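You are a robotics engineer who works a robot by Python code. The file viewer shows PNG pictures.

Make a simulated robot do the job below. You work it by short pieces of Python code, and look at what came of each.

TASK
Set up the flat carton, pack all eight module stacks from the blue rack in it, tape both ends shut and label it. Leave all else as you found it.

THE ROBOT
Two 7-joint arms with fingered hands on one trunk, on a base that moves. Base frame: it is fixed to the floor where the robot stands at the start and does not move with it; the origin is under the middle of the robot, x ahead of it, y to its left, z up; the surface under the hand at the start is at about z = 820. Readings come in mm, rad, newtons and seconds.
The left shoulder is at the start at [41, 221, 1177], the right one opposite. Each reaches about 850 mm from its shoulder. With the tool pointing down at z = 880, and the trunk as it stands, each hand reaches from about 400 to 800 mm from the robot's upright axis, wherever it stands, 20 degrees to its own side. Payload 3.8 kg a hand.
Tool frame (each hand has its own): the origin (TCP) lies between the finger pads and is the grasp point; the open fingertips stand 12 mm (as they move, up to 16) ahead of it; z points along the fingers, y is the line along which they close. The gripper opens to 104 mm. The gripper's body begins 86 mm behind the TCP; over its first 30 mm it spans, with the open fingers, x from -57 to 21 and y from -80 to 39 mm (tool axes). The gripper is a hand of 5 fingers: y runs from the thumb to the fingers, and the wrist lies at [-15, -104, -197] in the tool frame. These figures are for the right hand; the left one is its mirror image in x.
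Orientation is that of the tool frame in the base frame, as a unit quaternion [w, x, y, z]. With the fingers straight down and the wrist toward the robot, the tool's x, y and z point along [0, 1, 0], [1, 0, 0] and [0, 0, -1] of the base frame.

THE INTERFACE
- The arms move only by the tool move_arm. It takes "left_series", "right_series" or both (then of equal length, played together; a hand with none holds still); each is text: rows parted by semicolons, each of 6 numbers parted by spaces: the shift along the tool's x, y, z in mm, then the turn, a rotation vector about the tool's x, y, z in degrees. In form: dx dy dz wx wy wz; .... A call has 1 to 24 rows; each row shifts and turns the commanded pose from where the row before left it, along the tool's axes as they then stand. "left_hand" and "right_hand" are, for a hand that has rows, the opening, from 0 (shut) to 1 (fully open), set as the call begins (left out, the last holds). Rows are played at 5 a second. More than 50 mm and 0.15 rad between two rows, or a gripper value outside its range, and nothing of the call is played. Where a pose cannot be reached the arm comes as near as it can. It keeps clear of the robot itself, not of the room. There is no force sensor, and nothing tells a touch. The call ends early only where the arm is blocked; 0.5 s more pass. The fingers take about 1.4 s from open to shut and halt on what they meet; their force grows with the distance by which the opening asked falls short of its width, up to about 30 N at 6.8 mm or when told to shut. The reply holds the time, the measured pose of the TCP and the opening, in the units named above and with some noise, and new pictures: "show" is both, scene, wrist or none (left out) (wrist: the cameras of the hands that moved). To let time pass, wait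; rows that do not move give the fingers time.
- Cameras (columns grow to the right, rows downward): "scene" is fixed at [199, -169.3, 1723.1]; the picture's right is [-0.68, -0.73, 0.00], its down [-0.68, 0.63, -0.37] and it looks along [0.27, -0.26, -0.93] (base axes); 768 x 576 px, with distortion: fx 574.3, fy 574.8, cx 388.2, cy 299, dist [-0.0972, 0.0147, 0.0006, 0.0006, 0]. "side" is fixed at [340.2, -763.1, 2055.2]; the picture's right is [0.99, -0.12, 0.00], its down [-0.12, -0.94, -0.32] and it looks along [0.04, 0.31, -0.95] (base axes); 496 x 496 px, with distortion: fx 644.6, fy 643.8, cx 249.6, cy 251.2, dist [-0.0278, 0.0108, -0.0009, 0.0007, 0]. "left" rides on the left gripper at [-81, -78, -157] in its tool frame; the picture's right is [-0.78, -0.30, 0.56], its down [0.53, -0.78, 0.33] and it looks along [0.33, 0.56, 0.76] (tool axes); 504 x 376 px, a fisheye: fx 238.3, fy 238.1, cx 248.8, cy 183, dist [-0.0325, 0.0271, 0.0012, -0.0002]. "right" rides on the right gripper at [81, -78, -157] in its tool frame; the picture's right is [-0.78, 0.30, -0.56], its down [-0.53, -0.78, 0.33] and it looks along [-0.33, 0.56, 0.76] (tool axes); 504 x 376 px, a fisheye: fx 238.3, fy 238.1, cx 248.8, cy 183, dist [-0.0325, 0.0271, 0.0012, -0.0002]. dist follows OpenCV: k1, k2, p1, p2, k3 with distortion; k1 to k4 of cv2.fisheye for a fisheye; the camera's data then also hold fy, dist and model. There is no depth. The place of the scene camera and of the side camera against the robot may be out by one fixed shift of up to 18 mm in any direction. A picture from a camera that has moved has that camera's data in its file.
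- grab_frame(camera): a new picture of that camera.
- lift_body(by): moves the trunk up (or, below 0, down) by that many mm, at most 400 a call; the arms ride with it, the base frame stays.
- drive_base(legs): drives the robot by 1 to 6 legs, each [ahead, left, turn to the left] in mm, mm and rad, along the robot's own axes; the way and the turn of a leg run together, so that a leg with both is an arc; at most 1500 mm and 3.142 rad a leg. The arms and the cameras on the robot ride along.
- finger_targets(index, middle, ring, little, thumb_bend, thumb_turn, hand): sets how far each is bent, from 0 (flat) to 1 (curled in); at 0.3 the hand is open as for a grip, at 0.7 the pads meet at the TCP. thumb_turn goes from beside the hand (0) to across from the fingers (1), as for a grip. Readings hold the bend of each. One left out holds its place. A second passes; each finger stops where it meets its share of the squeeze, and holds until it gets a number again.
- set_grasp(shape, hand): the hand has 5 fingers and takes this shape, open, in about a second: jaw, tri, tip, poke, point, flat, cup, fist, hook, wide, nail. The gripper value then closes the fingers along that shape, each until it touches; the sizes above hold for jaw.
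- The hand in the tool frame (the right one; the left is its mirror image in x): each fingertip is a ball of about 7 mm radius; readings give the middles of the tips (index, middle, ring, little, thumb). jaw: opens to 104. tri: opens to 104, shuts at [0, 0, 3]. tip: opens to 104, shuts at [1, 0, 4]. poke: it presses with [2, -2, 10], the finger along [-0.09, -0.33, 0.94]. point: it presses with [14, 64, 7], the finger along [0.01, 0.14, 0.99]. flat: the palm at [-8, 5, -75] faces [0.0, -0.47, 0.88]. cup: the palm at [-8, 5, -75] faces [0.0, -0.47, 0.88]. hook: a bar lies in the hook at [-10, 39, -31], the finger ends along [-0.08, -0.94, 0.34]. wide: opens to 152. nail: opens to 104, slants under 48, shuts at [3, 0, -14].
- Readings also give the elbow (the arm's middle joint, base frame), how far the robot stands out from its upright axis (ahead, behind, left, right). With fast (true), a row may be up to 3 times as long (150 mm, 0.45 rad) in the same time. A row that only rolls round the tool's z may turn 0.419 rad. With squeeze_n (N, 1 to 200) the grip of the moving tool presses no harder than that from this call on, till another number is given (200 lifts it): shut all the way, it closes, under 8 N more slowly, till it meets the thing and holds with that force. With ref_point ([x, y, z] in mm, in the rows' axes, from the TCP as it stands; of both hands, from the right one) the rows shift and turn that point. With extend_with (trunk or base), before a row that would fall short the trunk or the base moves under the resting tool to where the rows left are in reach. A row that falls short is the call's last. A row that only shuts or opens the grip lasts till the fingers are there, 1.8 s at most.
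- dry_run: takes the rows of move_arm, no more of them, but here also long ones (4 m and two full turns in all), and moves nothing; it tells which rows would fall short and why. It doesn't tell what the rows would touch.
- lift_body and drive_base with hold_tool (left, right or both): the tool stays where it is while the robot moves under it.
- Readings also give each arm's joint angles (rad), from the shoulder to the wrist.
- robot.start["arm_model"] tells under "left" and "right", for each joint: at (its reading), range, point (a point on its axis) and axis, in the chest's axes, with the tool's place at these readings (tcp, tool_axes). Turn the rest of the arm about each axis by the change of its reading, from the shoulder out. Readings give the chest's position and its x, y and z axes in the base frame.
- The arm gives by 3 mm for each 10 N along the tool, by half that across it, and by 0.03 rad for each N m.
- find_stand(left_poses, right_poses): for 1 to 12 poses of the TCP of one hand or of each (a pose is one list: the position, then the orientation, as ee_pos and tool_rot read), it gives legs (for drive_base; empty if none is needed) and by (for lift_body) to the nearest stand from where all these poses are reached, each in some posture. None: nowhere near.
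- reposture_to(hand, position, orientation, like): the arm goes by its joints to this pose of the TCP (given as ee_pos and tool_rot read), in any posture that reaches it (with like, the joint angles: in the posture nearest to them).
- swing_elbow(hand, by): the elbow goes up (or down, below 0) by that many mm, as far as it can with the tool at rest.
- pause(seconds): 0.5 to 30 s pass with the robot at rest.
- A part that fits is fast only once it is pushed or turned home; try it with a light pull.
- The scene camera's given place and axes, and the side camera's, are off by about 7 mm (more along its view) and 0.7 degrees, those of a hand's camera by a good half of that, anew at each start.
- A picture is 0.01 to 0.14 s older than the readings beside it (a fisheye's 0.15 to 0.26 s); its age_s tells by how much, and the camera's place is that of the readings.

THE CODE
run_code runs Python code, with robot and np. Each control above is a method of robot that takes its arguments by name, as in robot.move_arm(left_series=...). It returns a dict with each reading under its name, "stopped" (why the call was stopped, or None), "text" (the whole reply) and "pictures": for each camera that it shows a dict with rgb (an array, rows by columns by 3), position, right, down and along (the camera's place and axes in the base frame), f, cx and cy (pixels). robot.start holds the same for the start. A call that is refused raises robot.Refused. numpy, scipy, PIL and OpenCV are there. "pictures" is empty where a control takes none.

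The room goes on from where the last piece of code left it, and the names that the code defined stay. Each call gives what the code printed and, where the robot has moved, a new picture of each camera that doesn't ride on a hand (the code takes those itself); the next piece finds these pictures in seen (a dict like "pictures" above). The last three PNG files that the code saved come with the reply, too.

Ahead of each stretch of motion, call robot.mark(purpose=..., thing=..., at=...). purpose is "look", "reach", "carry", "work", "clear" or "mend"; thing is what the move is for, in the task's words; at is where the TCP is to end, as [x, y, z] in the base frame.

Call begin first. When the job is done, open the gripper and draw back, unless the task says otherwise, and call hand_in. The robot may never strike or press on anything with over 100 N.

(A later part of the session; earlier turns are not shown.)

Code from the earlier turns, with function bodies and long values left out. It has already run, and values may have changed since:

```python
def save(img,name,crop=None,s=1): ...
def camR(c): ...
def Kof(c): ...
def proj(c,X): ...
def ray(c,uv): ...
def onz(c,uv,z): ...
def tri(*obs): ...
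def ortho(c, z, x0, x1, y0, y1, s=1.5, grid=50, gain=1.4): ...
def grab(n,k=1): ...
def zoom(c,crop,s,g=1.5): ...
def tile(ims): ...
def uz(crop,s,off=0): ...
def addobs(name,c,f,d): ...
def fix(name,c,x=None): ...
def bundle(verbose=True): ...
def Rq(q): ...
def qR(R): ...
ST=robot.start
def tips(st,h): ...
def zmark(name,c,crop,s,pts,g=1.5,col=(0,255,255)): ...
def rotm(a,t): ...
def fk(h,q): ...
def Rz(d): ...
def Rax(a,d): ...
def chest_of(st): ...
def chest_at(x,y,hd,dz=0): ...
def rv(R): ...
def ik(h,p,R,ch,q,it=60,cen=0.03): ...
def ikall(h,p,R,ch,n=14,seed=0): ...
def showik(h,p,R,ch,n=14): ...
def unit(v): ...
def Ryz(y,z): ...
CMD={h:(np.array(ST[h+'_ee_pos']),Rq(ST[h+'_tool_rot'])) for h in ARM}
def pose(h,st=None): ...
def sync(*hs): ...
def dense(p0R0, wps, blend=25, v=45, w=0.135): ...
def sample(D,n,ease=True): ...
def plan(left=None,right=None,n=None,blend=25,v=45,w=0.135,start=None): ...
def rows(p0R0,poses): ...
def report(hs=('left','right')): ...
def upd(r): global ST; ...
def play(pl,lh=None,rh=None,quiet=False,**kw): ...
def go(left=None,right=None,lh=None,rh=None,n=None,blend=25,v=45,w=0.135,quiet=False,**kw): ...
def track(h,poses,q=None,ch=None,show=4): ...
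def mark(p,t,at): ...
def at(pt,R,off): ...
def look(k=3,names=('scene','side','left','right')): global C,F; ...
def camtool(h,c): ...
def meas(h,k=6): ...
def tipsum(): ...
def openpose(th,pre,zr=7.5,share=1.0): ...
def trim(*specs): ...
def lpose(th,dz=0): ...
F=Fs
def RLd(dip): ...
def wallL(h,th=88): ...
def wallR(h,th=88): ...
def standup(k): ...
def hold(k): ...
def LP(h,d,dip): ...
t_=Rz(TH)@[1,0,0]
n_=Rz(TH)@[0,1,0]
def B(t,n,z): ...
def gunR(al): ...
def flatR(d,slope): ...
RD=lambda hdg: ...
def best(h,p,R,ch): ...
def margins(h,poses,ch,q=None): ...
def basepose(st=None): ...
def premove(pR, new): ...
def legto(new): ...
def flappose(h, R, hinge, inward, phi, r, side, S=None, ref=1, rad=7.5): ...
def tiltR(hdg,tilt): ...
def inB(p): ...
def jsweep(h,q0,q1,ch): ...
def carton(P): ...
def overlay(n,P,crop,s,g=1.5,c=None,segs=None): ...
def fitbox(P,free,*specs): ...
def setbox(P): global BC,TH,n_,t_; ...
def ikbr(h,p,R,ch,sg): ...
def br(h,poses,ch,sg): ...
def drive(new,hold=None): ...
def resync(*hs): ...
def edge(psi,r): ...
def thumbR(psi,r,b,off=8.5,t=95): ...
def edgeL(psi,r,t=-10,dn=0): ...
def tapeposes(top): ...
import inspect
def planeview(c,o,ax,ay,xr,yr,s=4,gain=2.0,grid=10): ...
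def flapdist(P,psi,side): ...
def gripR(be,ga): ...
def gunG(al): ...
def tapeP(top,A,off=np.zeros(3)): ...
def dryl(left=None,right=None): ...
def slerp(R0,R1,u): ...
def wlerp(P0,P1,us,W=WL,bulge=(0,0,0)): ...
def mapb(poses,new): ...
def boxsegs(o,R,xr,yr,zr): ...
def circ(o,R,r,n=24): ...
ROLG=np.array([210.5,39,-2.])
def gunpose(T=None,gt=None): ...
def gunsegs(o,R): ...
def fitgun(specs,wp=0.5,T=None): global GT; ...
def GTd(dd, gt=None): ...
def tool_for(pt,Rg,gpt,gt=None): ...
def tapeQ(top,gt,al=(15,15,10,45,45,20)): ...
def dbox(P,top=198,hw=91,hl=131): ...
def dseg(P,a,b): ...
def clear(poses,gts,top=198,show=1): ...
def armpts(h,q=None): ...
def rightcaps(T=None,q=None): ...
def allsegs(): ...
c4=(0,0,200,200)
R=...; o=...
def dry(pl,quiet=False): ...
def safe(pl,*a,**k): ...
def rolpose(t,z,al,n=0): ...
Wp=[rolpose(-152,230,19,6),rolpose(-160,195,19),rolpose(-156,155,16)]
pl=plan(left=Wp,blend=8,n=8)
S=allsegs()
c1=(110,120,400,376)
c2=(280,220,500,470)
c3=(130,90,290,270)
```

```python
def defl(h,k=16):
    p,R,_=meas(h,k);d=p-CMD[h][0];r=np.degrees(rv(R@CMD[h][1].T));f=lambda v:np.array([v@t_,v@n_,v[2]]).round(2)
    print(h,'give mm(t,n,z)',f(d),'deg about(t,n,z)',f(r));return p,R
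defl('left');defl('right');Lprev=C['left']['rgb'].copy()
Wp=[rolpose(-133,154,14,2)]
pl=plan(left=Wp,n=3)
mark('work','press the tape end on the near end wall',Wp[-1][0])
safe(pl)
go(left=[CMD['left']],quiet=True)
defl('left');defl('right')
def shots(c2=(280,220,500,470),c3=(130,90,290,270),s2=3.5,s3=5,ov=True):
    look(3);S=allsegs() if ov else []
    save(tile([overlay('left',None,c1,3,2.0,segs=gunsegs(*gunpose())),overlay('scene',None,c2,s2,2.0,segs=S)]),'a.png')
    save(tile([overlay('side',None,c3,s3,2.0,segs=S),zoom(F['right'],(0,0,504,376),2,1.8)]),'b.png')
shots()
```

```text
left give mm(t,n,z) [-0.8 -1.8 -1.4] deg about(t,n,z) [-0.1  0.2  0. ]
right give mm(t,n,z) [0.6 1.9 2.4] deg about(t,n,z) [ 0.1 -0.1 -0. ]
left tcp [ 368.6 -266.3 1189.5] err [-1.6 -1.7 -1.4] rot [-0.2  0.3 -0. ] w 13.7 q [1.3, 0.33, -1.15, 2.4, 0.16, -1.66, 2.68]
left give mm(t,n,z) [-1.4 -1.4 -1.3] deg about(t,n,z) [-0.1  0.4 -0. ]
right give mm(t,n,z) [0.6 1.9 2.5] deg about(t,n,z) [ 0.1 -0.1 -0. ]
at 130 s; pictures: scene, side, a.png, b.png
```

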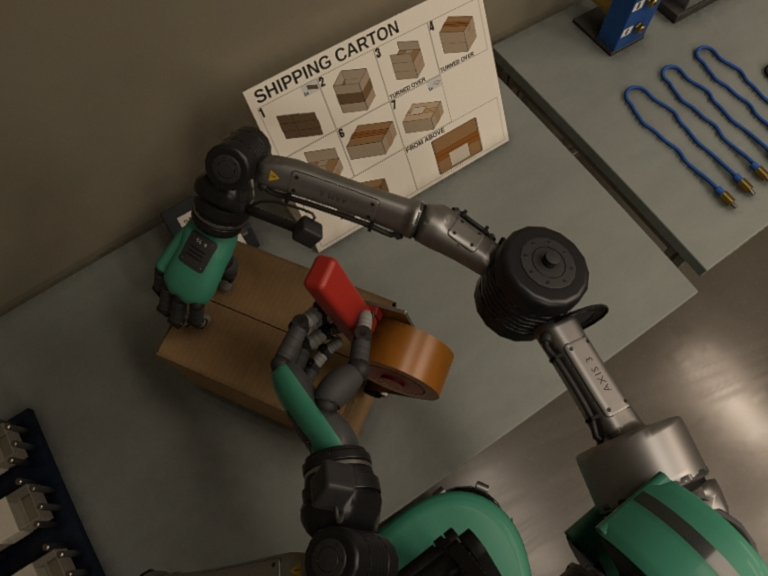

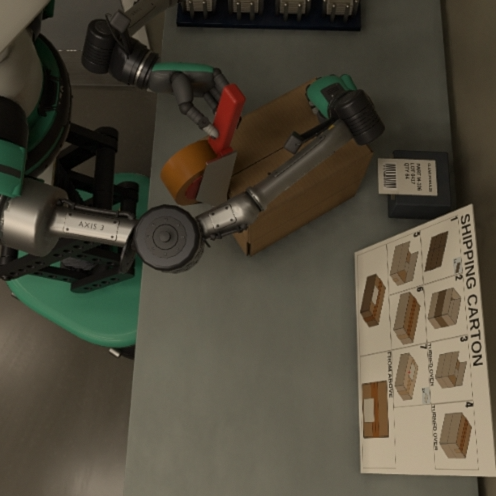

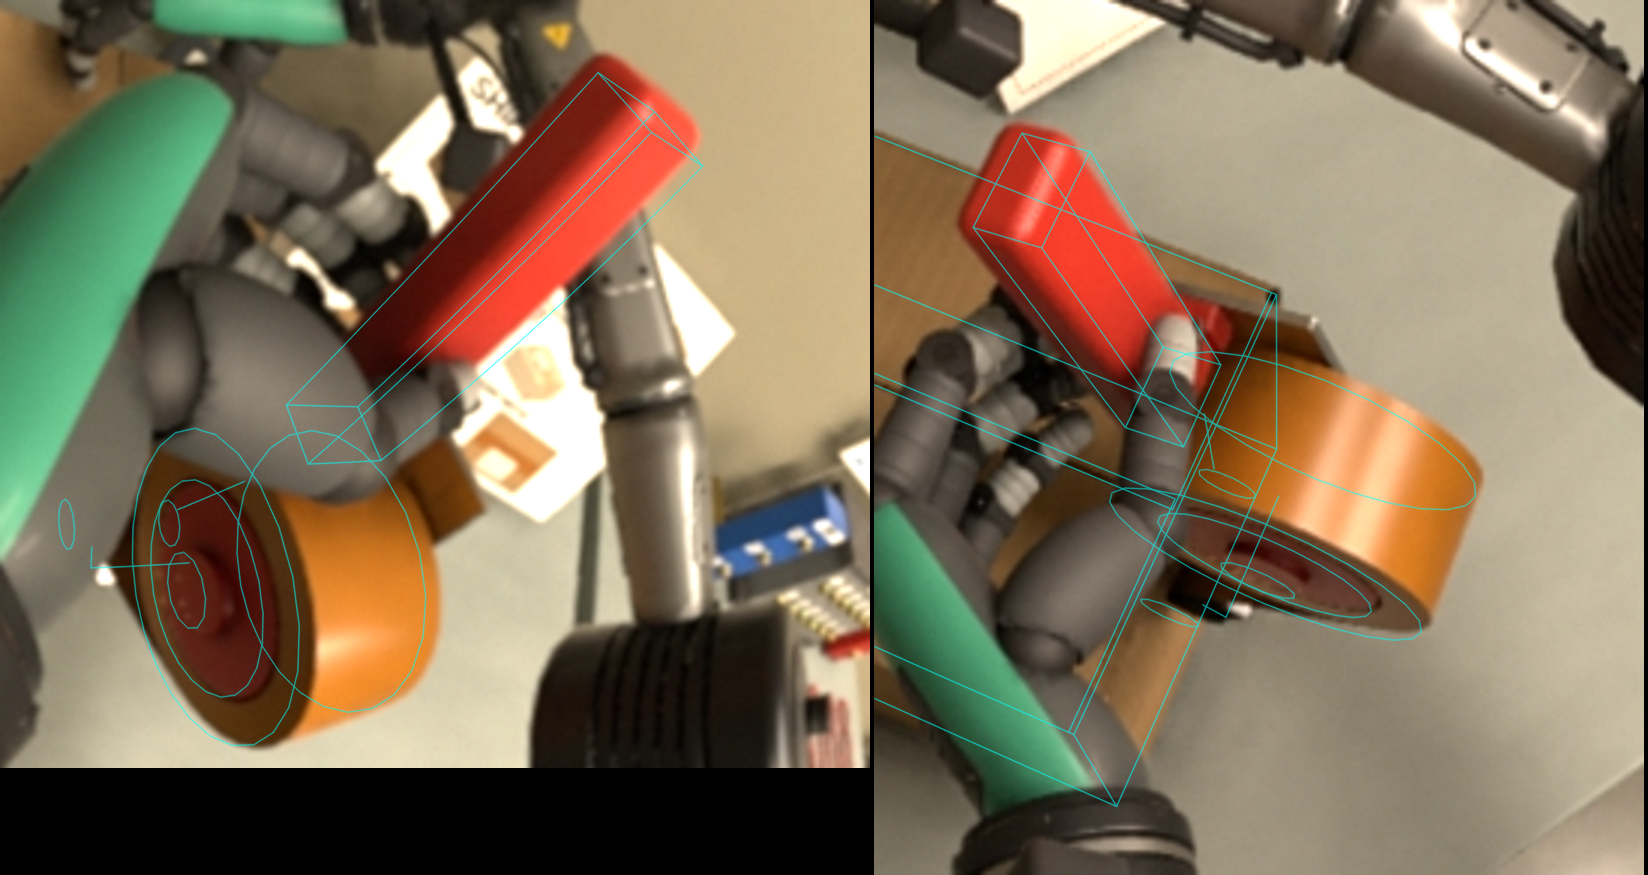

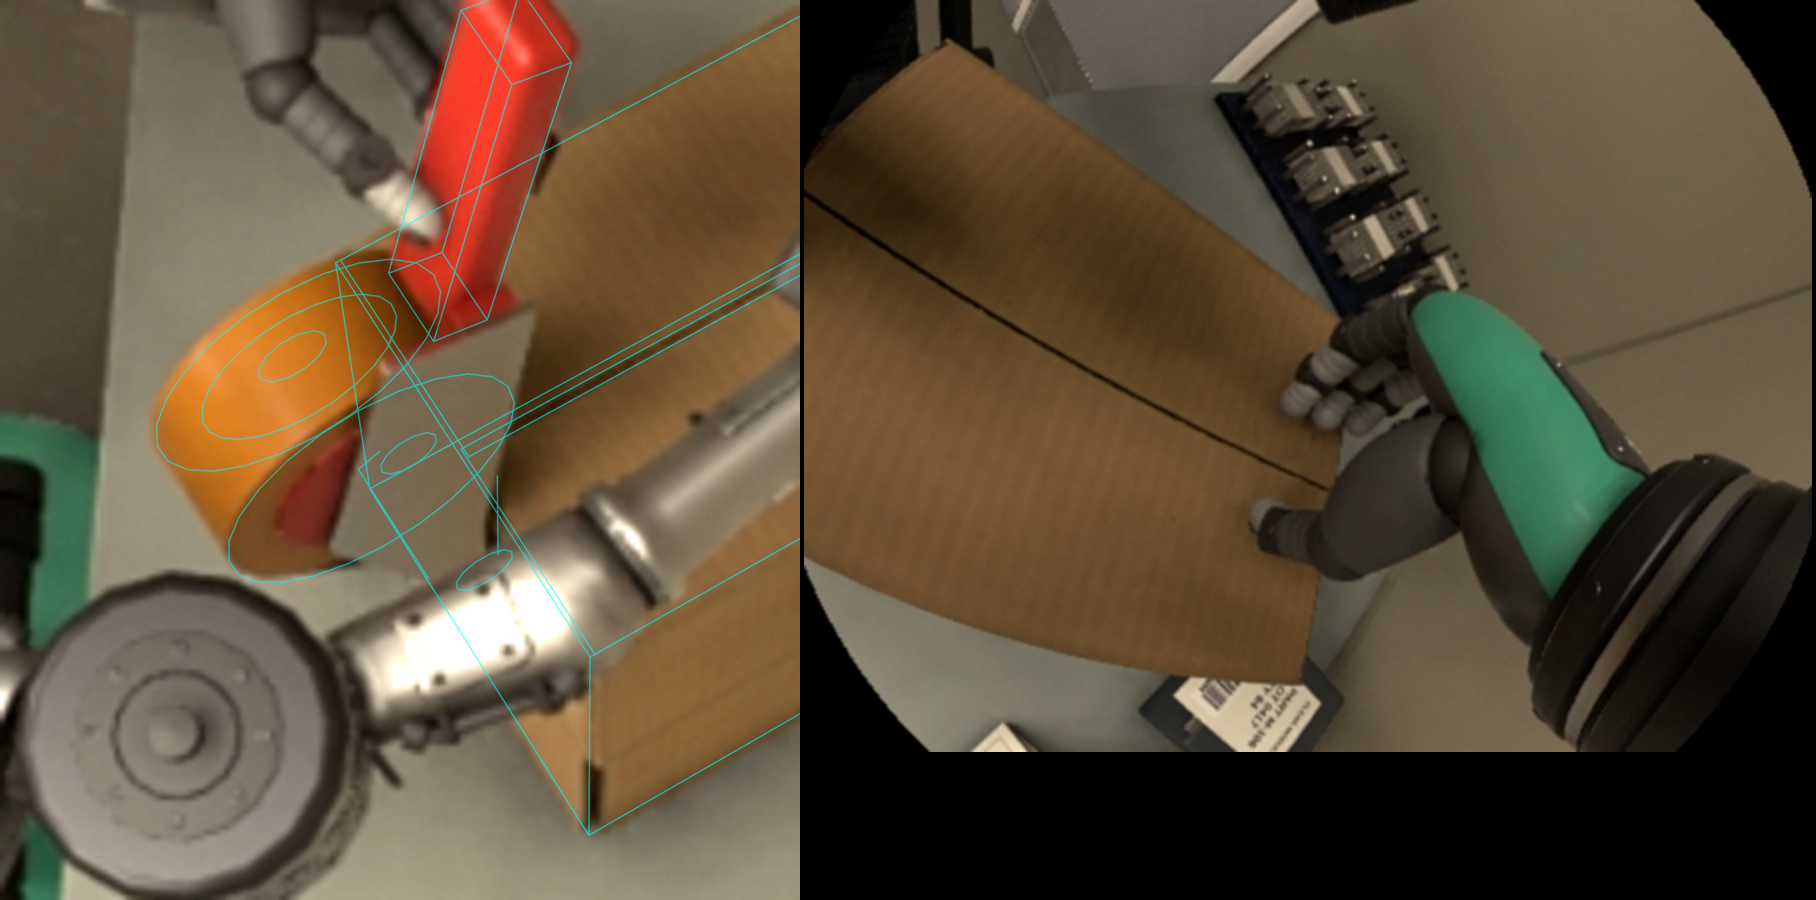

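```python
def toolavg(h='left'): return camtool(h,C[h])
def shots(c2=(280,220,500,470),c3=(130,90,290,270),s2=3.5,s3=5,ov=True,k=6):
    look(k);G=gunsegs(*gunpose(toolavg()));S=G if ov else []
    save(tile([overlay('left',None,c1,3,2.0,segs=G),overlay('scene',None,c2,s2,2.0,segs=S)]),'a.png')
    save(tile([overlay('side',None,c3,s3,2.0,segs=S),zoom(F['right'],(0,0,504,376),2,1.8)]),'b.png')
Wp=[rolpose(-113,155,8,2)]
pl=plan(left=Wp,n=3)
safe(pl)
go(left=[CMD['left']],quiet=True)
defl('left');defl('right');print(ST['left_fingertips'])
shots()
```

```text
left tcp [ 367. -267. 1192.] err [-0.7 -1.4 -0.2] rot [-0.2  0.4 -0.1] w 14.6 q [1.32, 0.33, -1.2, 2.4, 0.09, -1.66, 2.64]
left give mm(t,n,z) [-2.3 -0.3 -1.8] deg about(t,n,z) [ 0.1  0.6 -0.1]
right give mm(t,n,z) [0.7 1.9 2.5] deg about(t,n,z) [ 0.1 -0.1 -0.1]
[[-7.1, 16.1, 4.4], [10.8, 12.6, 3.1], [28.2, 8.9, -0.8], [41.9, 12.1, -11.8], [-3.5, -14.5, 2.0]]
at 131 s; pictures: scene, side, a.png, b.png
```

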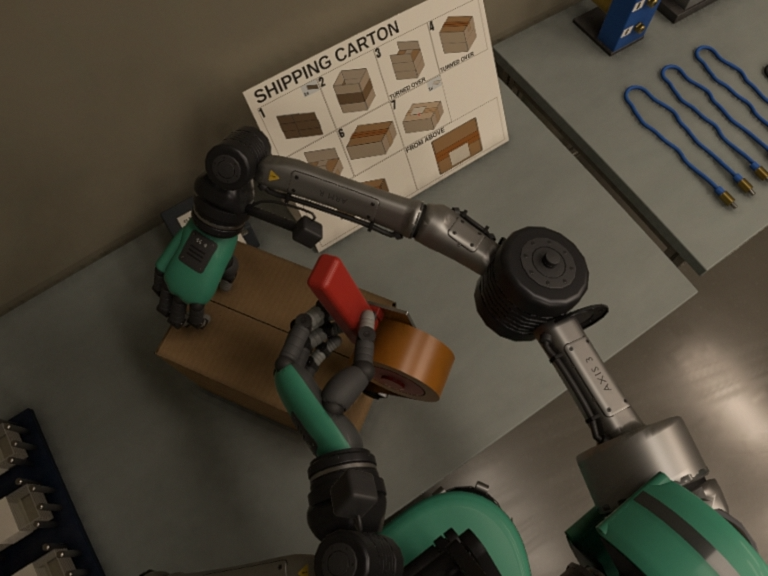

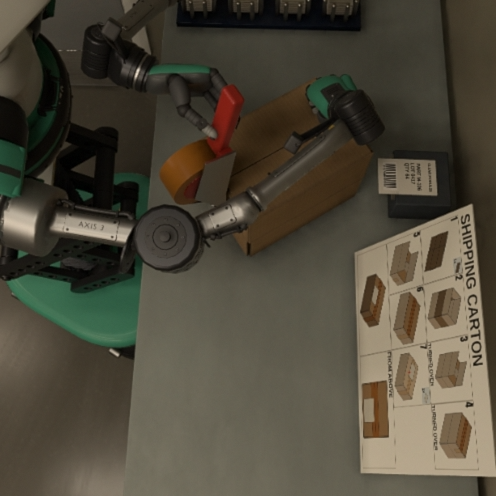

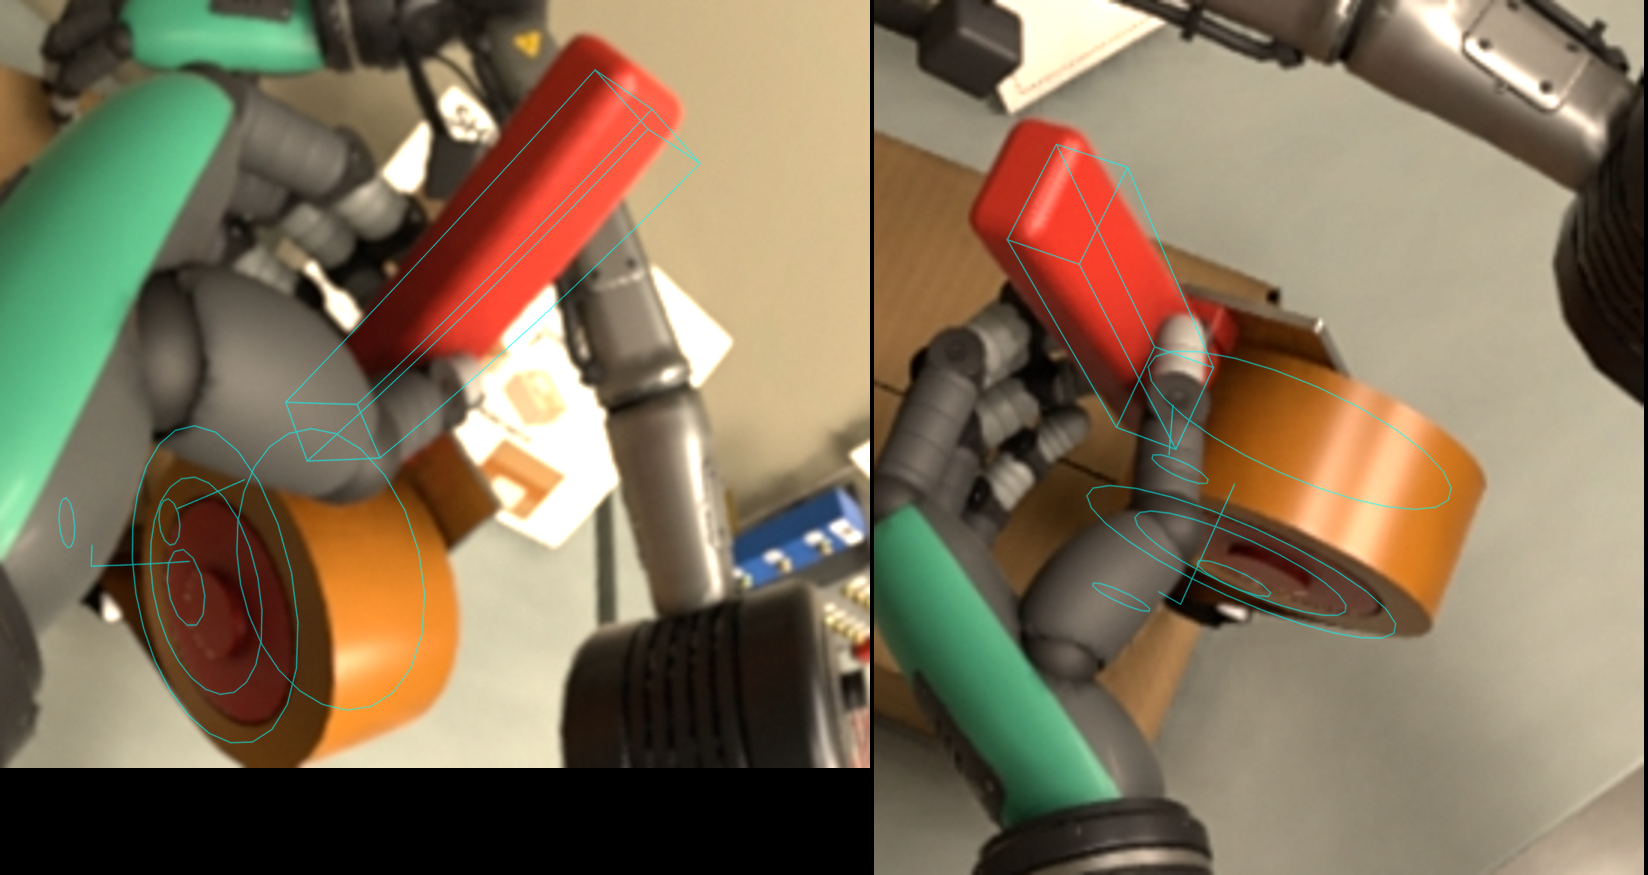

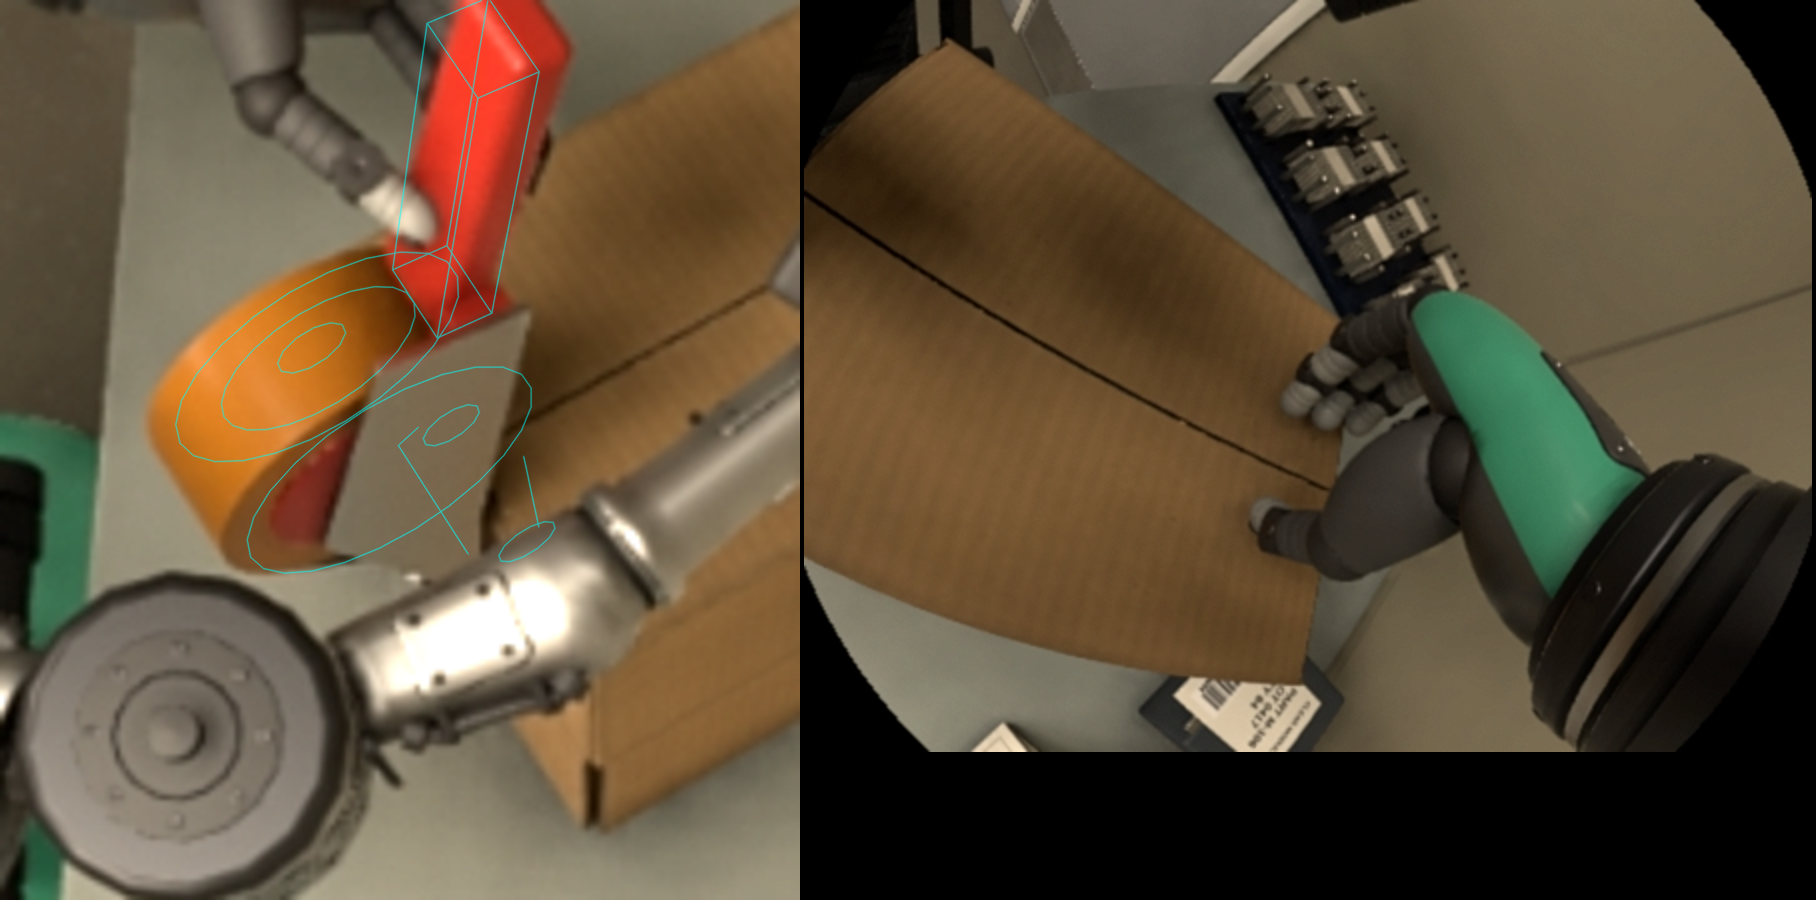

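```python
Wp=[rolpose(-111,187,7,2)]
pl=plan(left=Wp,n=4)
mark('work','roll the tape up the near end wall',Wp[-1][0])
safe(pl)
go(left=[CMD['left']],quiet=True)
defl('left');defl('right');print(ST['left_fingertips'])
shots(ov=False)
save(tile([zoom(F['scene'],(340,360,420,440),9,2.6),zoom(F['side'],(185,170,265,260),8,2.2)]),'c.png')
```

```text
left tcp [ 364.3 -266.5 1223.8] err [-1.8 -0.1 -0.2] rot [-0.2  0.5 -0.3] w 14.0 q [1.39, 0.3, -1.13, 2.38, 0.17, -1.7, 2.59]
left give mm(t,n,z) [-2.  -1.2 -0.9] deg about(t,n,z) [ 0.1  0.6 -0.2]
right give mm(t,n,z) [0.6 2.  2.5] deg about(t,n,z) [ 0.1 -0.1 -0. ]
[[-7.1, 16.1, 4.4], [10.8, 12.6, 3.1], [26.3, 9.6, 0.4], [41.9, 12.1, -11.8], [-3.2, -16.2, 1.7]]
at 133 s; pictures: scene, side, a.png, b.png, c.png
```

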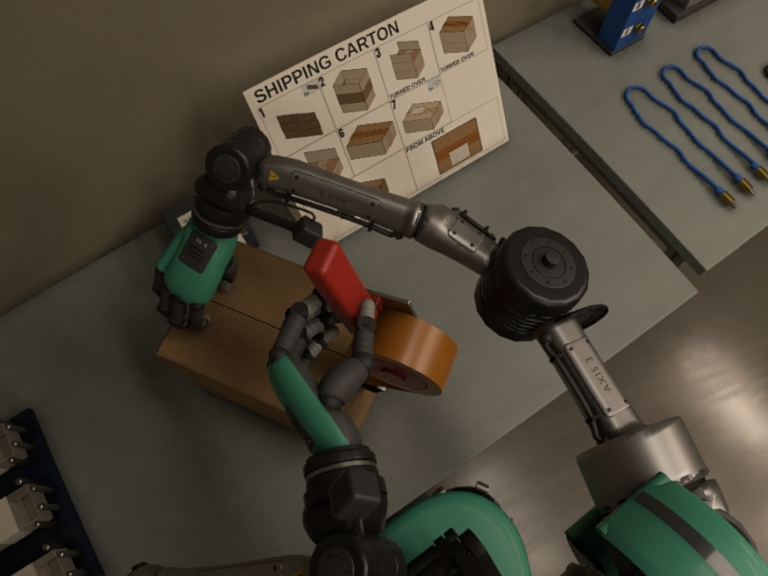

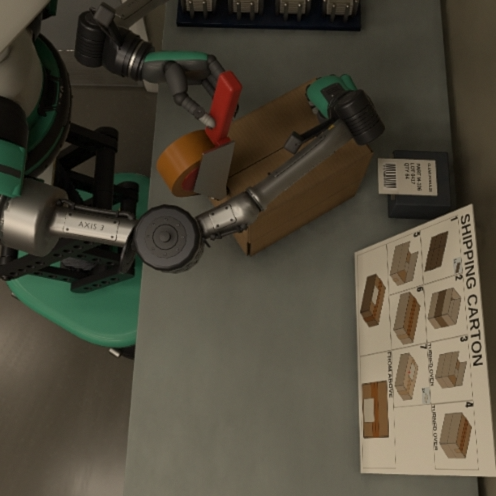

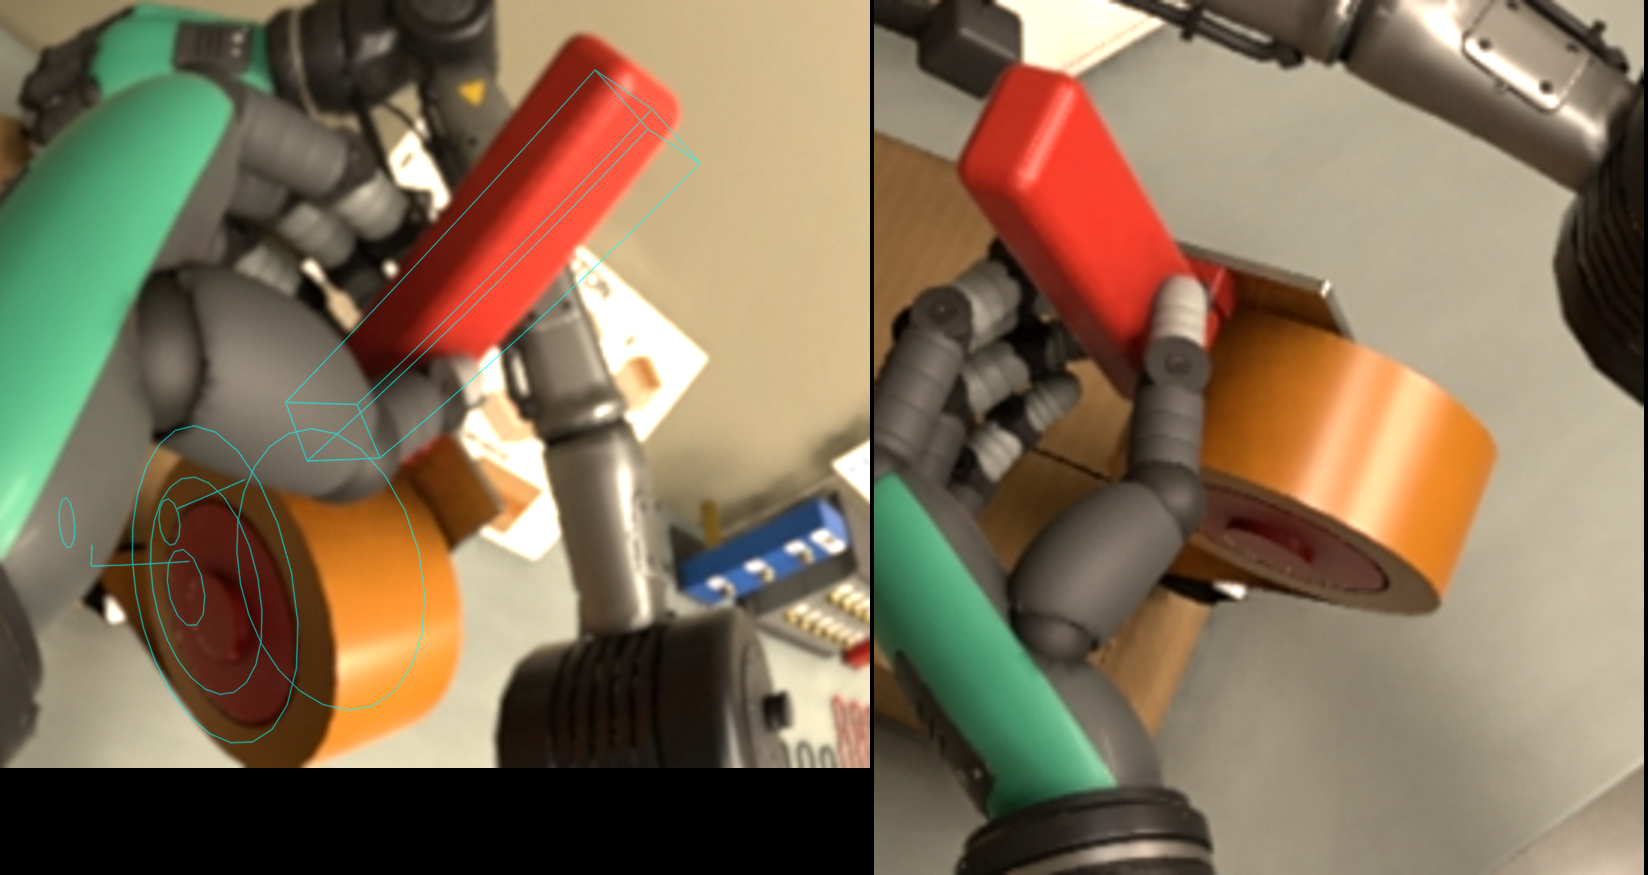

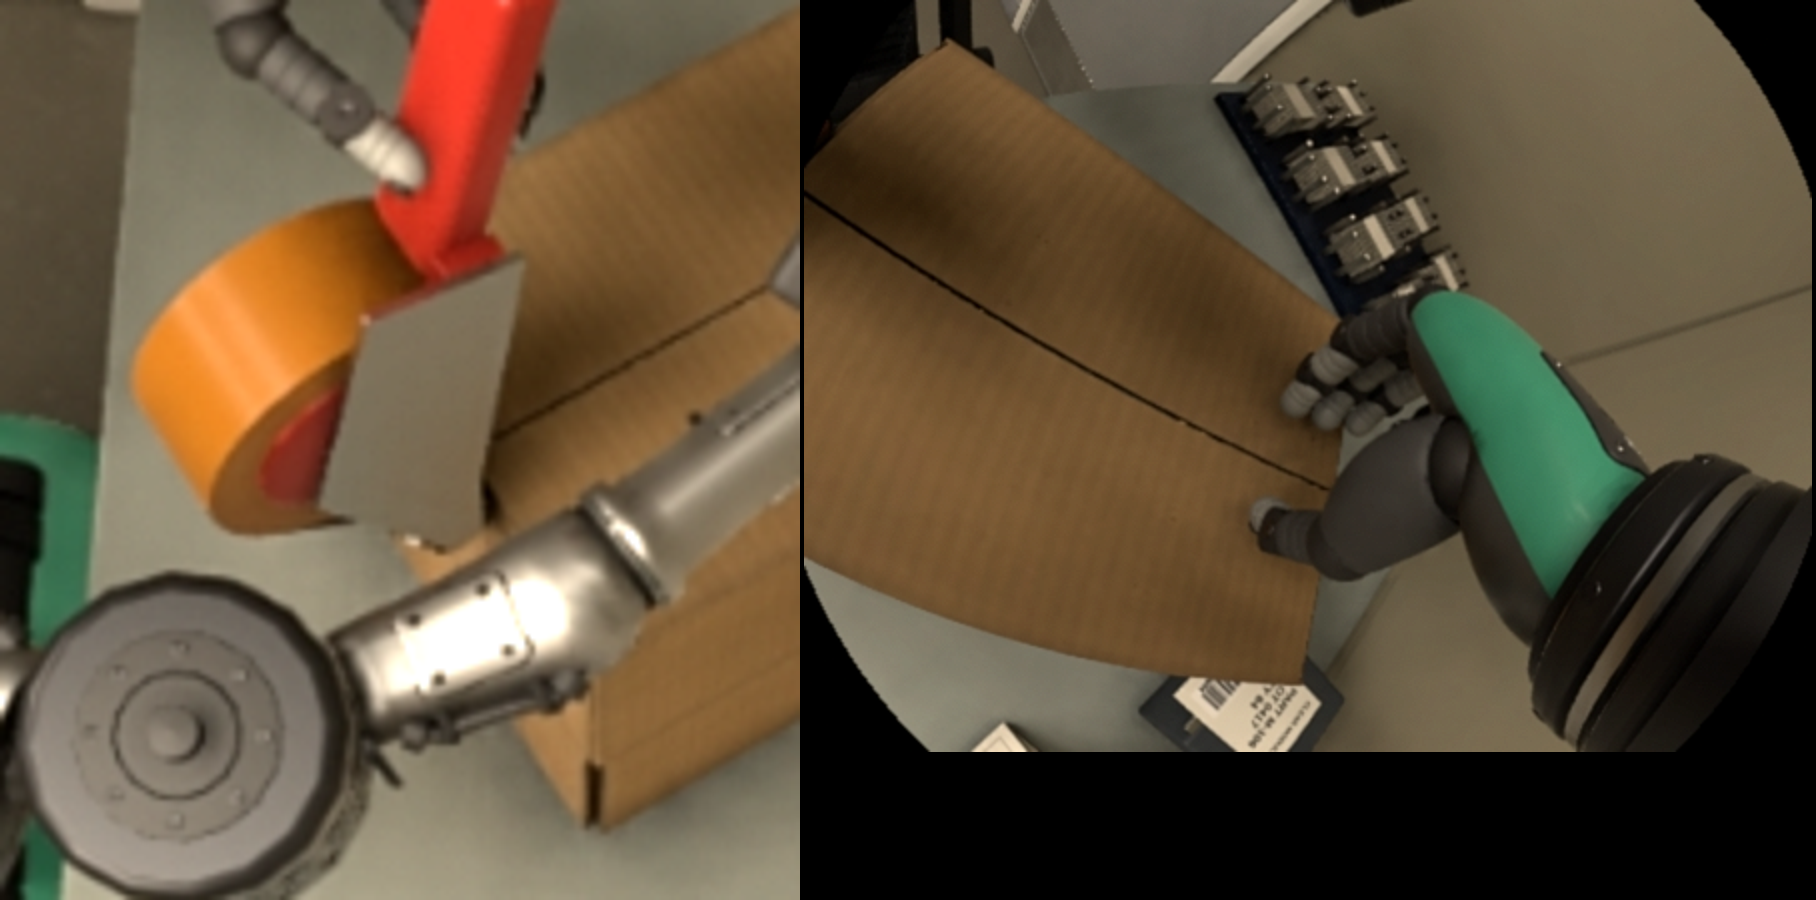

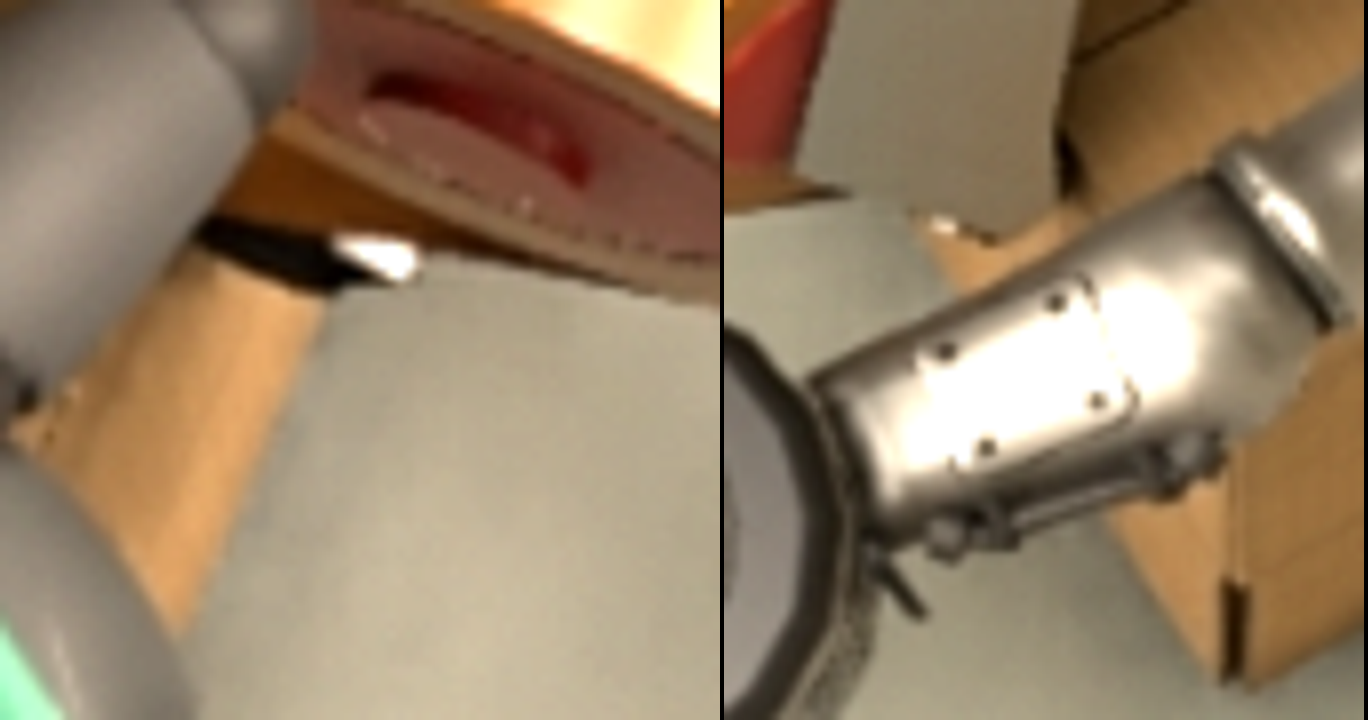

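```python
look(12)
tp=[(B(-131,24,154),B(-131,-24,154)),(B(-131,24,154),B(-131,24,187)),(B(-131,-24,154),B(-131,-24,187)),(B(-131,24,187),B(-131,-24,187))]
save(tile([overlay('scene',None,(355,365,405,410),12,2.6,segs=tp),overlay('side',None,(195,175,245,220),12,2.2,segs=tp),zoom(F['side'],(195,175,245,220),12,2.2)]),'a.png')
save(tile([zoom(F['left'],(120,280,190,350),10,3.5),zoom({'rgb':Lprev},(120,280,190,350),10,3.5)]),'b.png')
save(zoom(F['right'],(0,0,120,120),7,3),'c.png')
```

```text
at 133 s; pictures: a.png, b.png, c.png
```

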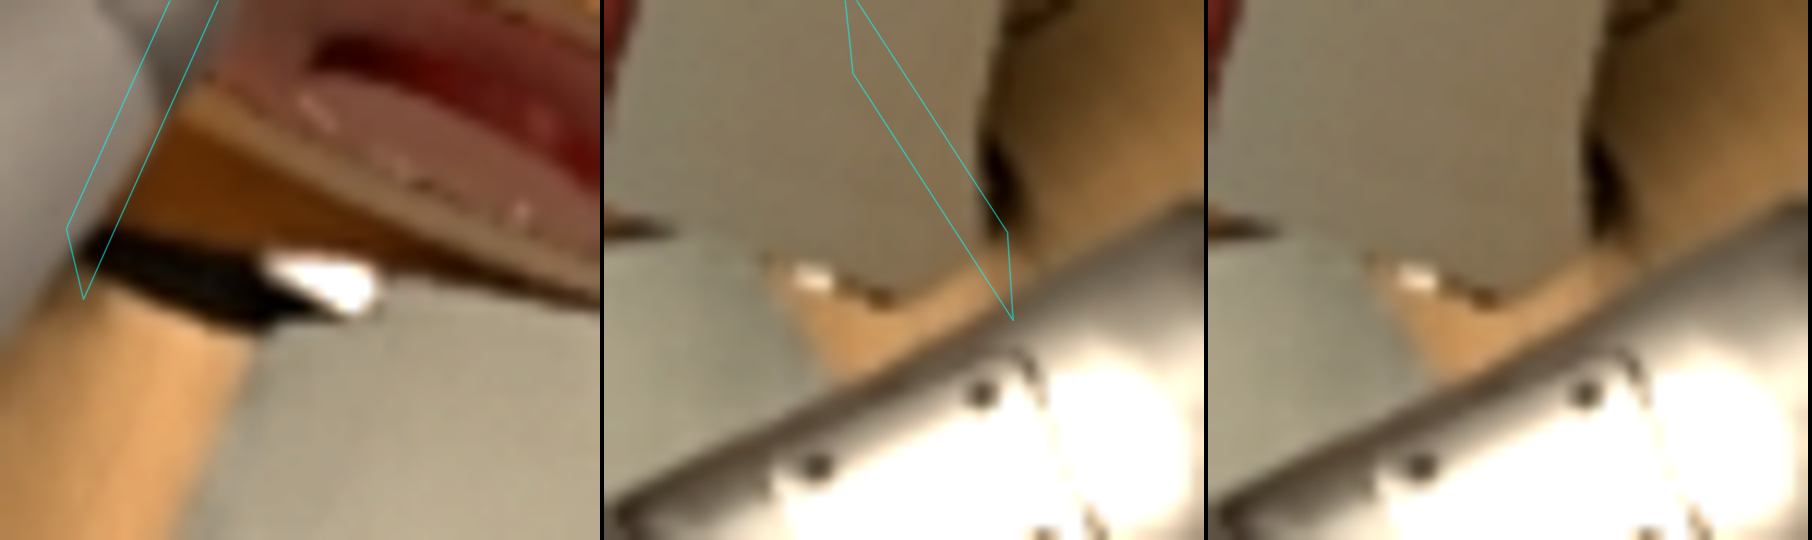

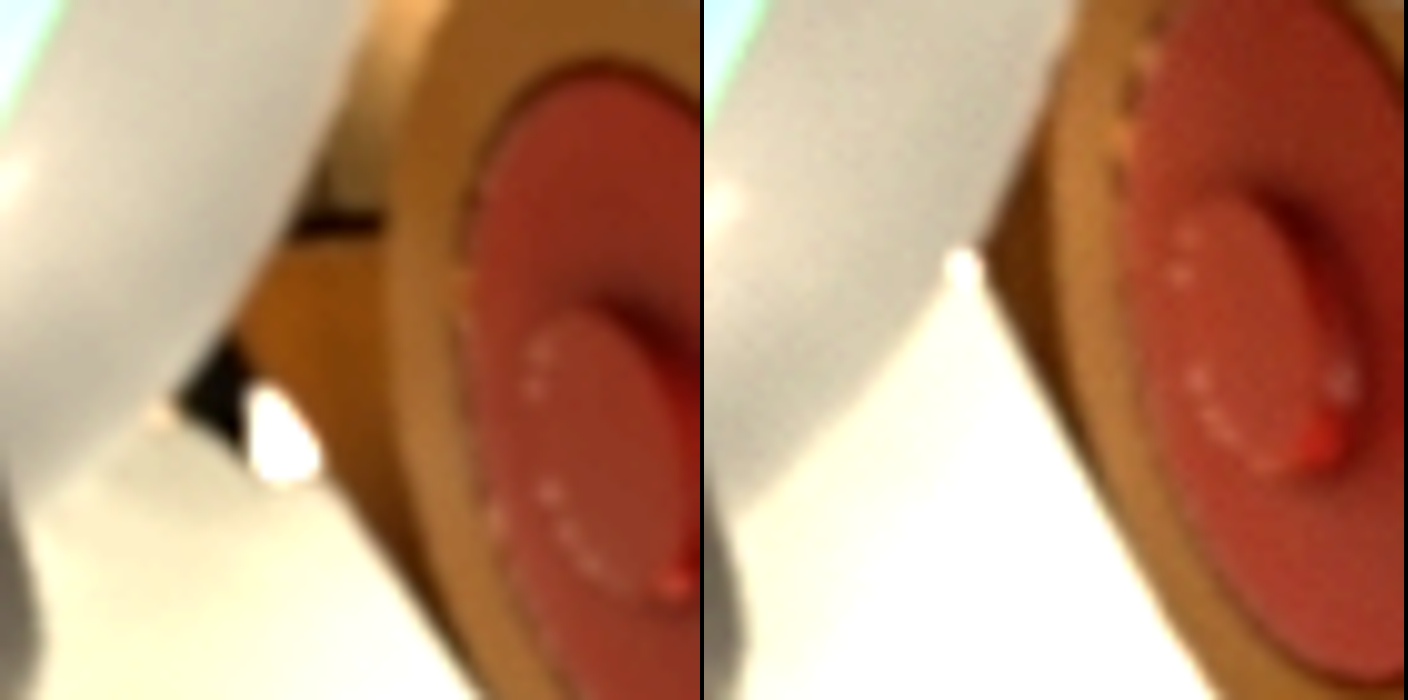

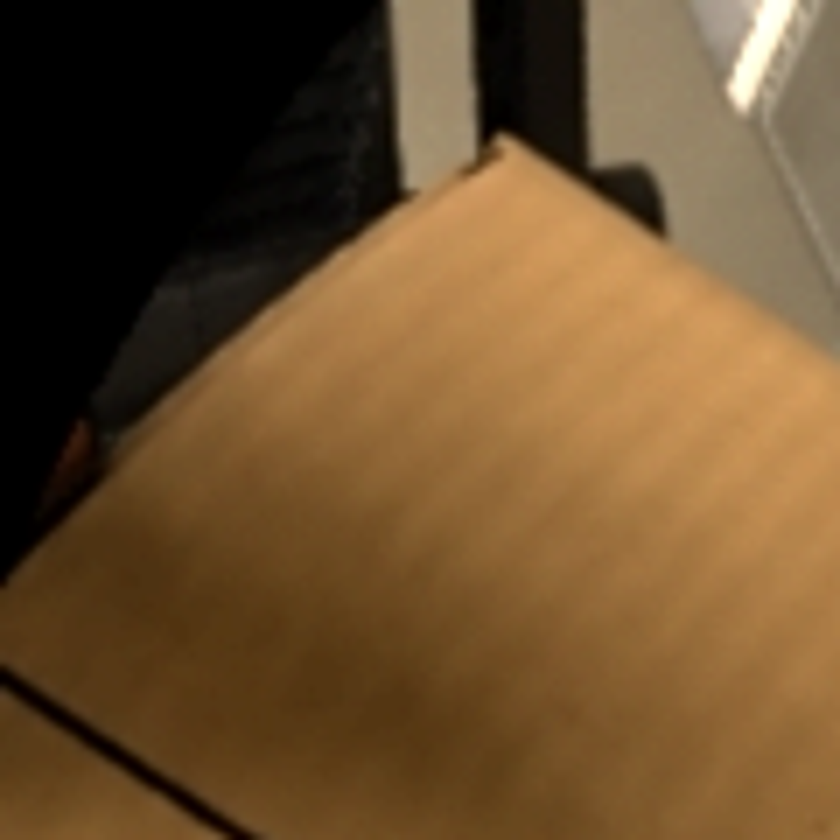

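```python
im=F['side']['rgb'].astype(float)
np.set_printoptions(linewidth=200)
print((100*im[192:204,219:234,2]/im[192:204,219:234,0]).round().astype(int))
print(im[192:204,219:234,0].round().astype(int))
print('roll',im[160,175],im[172,168])
print(proj(F['side'],np.array([B(-131,-24,154),B(-131,-24,187),B(-131,-24,110)])))
```

```text
[[63 64 61 61 60 60 64 55  6  0 18 33 43 42 42]
 [65 63 63 63 60 60 63 55  5 14 22 35 42 43 42]
 [63 63 63 62 61 60 59 53 25 38 31 36 42 41 43]
 [64 63 62 61 59 58 57 52 43 44 36 38 43 47 47]
 [63 62 62 61 57 55 52 52 47 45 44 42 46 53 56]
 [62 62 60 57 54 52 51 50 46 48 48 51 53 57 60]
 [60 57 55 51 51 51 50 49 46 50 52 57 60 65 68]
 [51 51 50 51 51 50 49 50 50 53 57 61 65 71 73]
 [44 49 51 52 50 51 51 53 53 57 60 67 72 74 74]
 [50 49 50 52 53 54 52 52 55 62 68 72 74 76 78]
 [48 49 51 53 53 52 52 58 65 70 74 76 77 77 78]
 [51 53 51 51 53 55 62 67 72 73 77 77 78 79 79]]
[[60 59 59 59 60 60 59 42 16 14 22 36 51 57 60]
 [60 60 60 59 60 60 59 44 19 21 27 37 48 56 62]
 [60 60 60 60 59 60 59 47 28 34 35 42 50 56 60]
 [59 60 60 59 59 60 60 54 47 48 44 47 53 58 59]
 [59 60 60 59 60 60 63 64 62 60 57 53 54 59 57]
 [60 60 60 60 61 66 72 74 69 67 64 59 53 53 50]
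 [60 60 60 63 71 79 82 80 72 68 63 56 50 48 47]
 [57 61 66 75 84 88 85 82 72 62 54 49 48 48 51]
 [66 75 84 89 90 90 84 76 62 51 48 48 50 54 58]
 [90 89 90 92 89 83 71 56 49 48 50 53 58 63 67]
 [94 91 88 85 74 62 52 48 49 53 57 62 69 74 78]
 [92 85 72 63 53 49 47 49 53 60 64 73 81 86 91]]
roll [127.  79.  36.] [117.  67.  17.]
[[228.6 201.2]
 [228.1 193.9]
 [229.2 210.4]]
at 133 s; pictures: none, as the robot has not moved
```

```python
def turnhand(P,deg,ax=None,off=(0,0,3)):
    p,R=P;c=p+R@np.array(off,float);M=Rax(n_ if ax is None else ax,deg);return (c+M@(p-c),M@R)
Pa=rolpose(-117,154,8.5,2);Pb=turnhand(rolpose(-113,154,8,2),-12)
pl=plan(left=[Pa,Pb],n=7,blend=3)
mark('mend','press the tape end harder on the near end wall',Pb[0])
safe(pl)
go(left=[CMD['left']],quiet=True)
defl('left');defl('right');print(ST['left_fingertips'])
shots(ov=False)
save(tile([overlay('scene',None,(355,365,405,410),12,2.6,segs=tp),zoom(F['side'],(195,175,245,220),12,2.2),zoom(F['left'],(120,290,200,376),6.3,3.0)]),'c.png')
```

```text
left tcp [ 366.7 -267.7 1191.5] err [-0.9 -2.   0.3] rot [-0.5  0.7 -0. ] w 14.3 q [1.38, 0.37, -1.31, 2.41, -0.06, -1.62, 2.57]
left give mm(t,n,z) [-3.  -0.7 -1.8] deg about(t,n,z) [-0.   0.9 -0.2]
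right give mm(t,n,z) [0.5 1.9 2.4] deg about(t,n,z) [ 0.1 -0.2 -0.1]
[[-5.1, 19.6, 3.4], [10.4, 12.4, 3.5], [26.4, 7.2, -1.3], [41.9, 12.1, -11.8], [-5.0, -15.4, 2.3]]
at 135 s; pictures: scene, side, a.png, b.png, c.png
```

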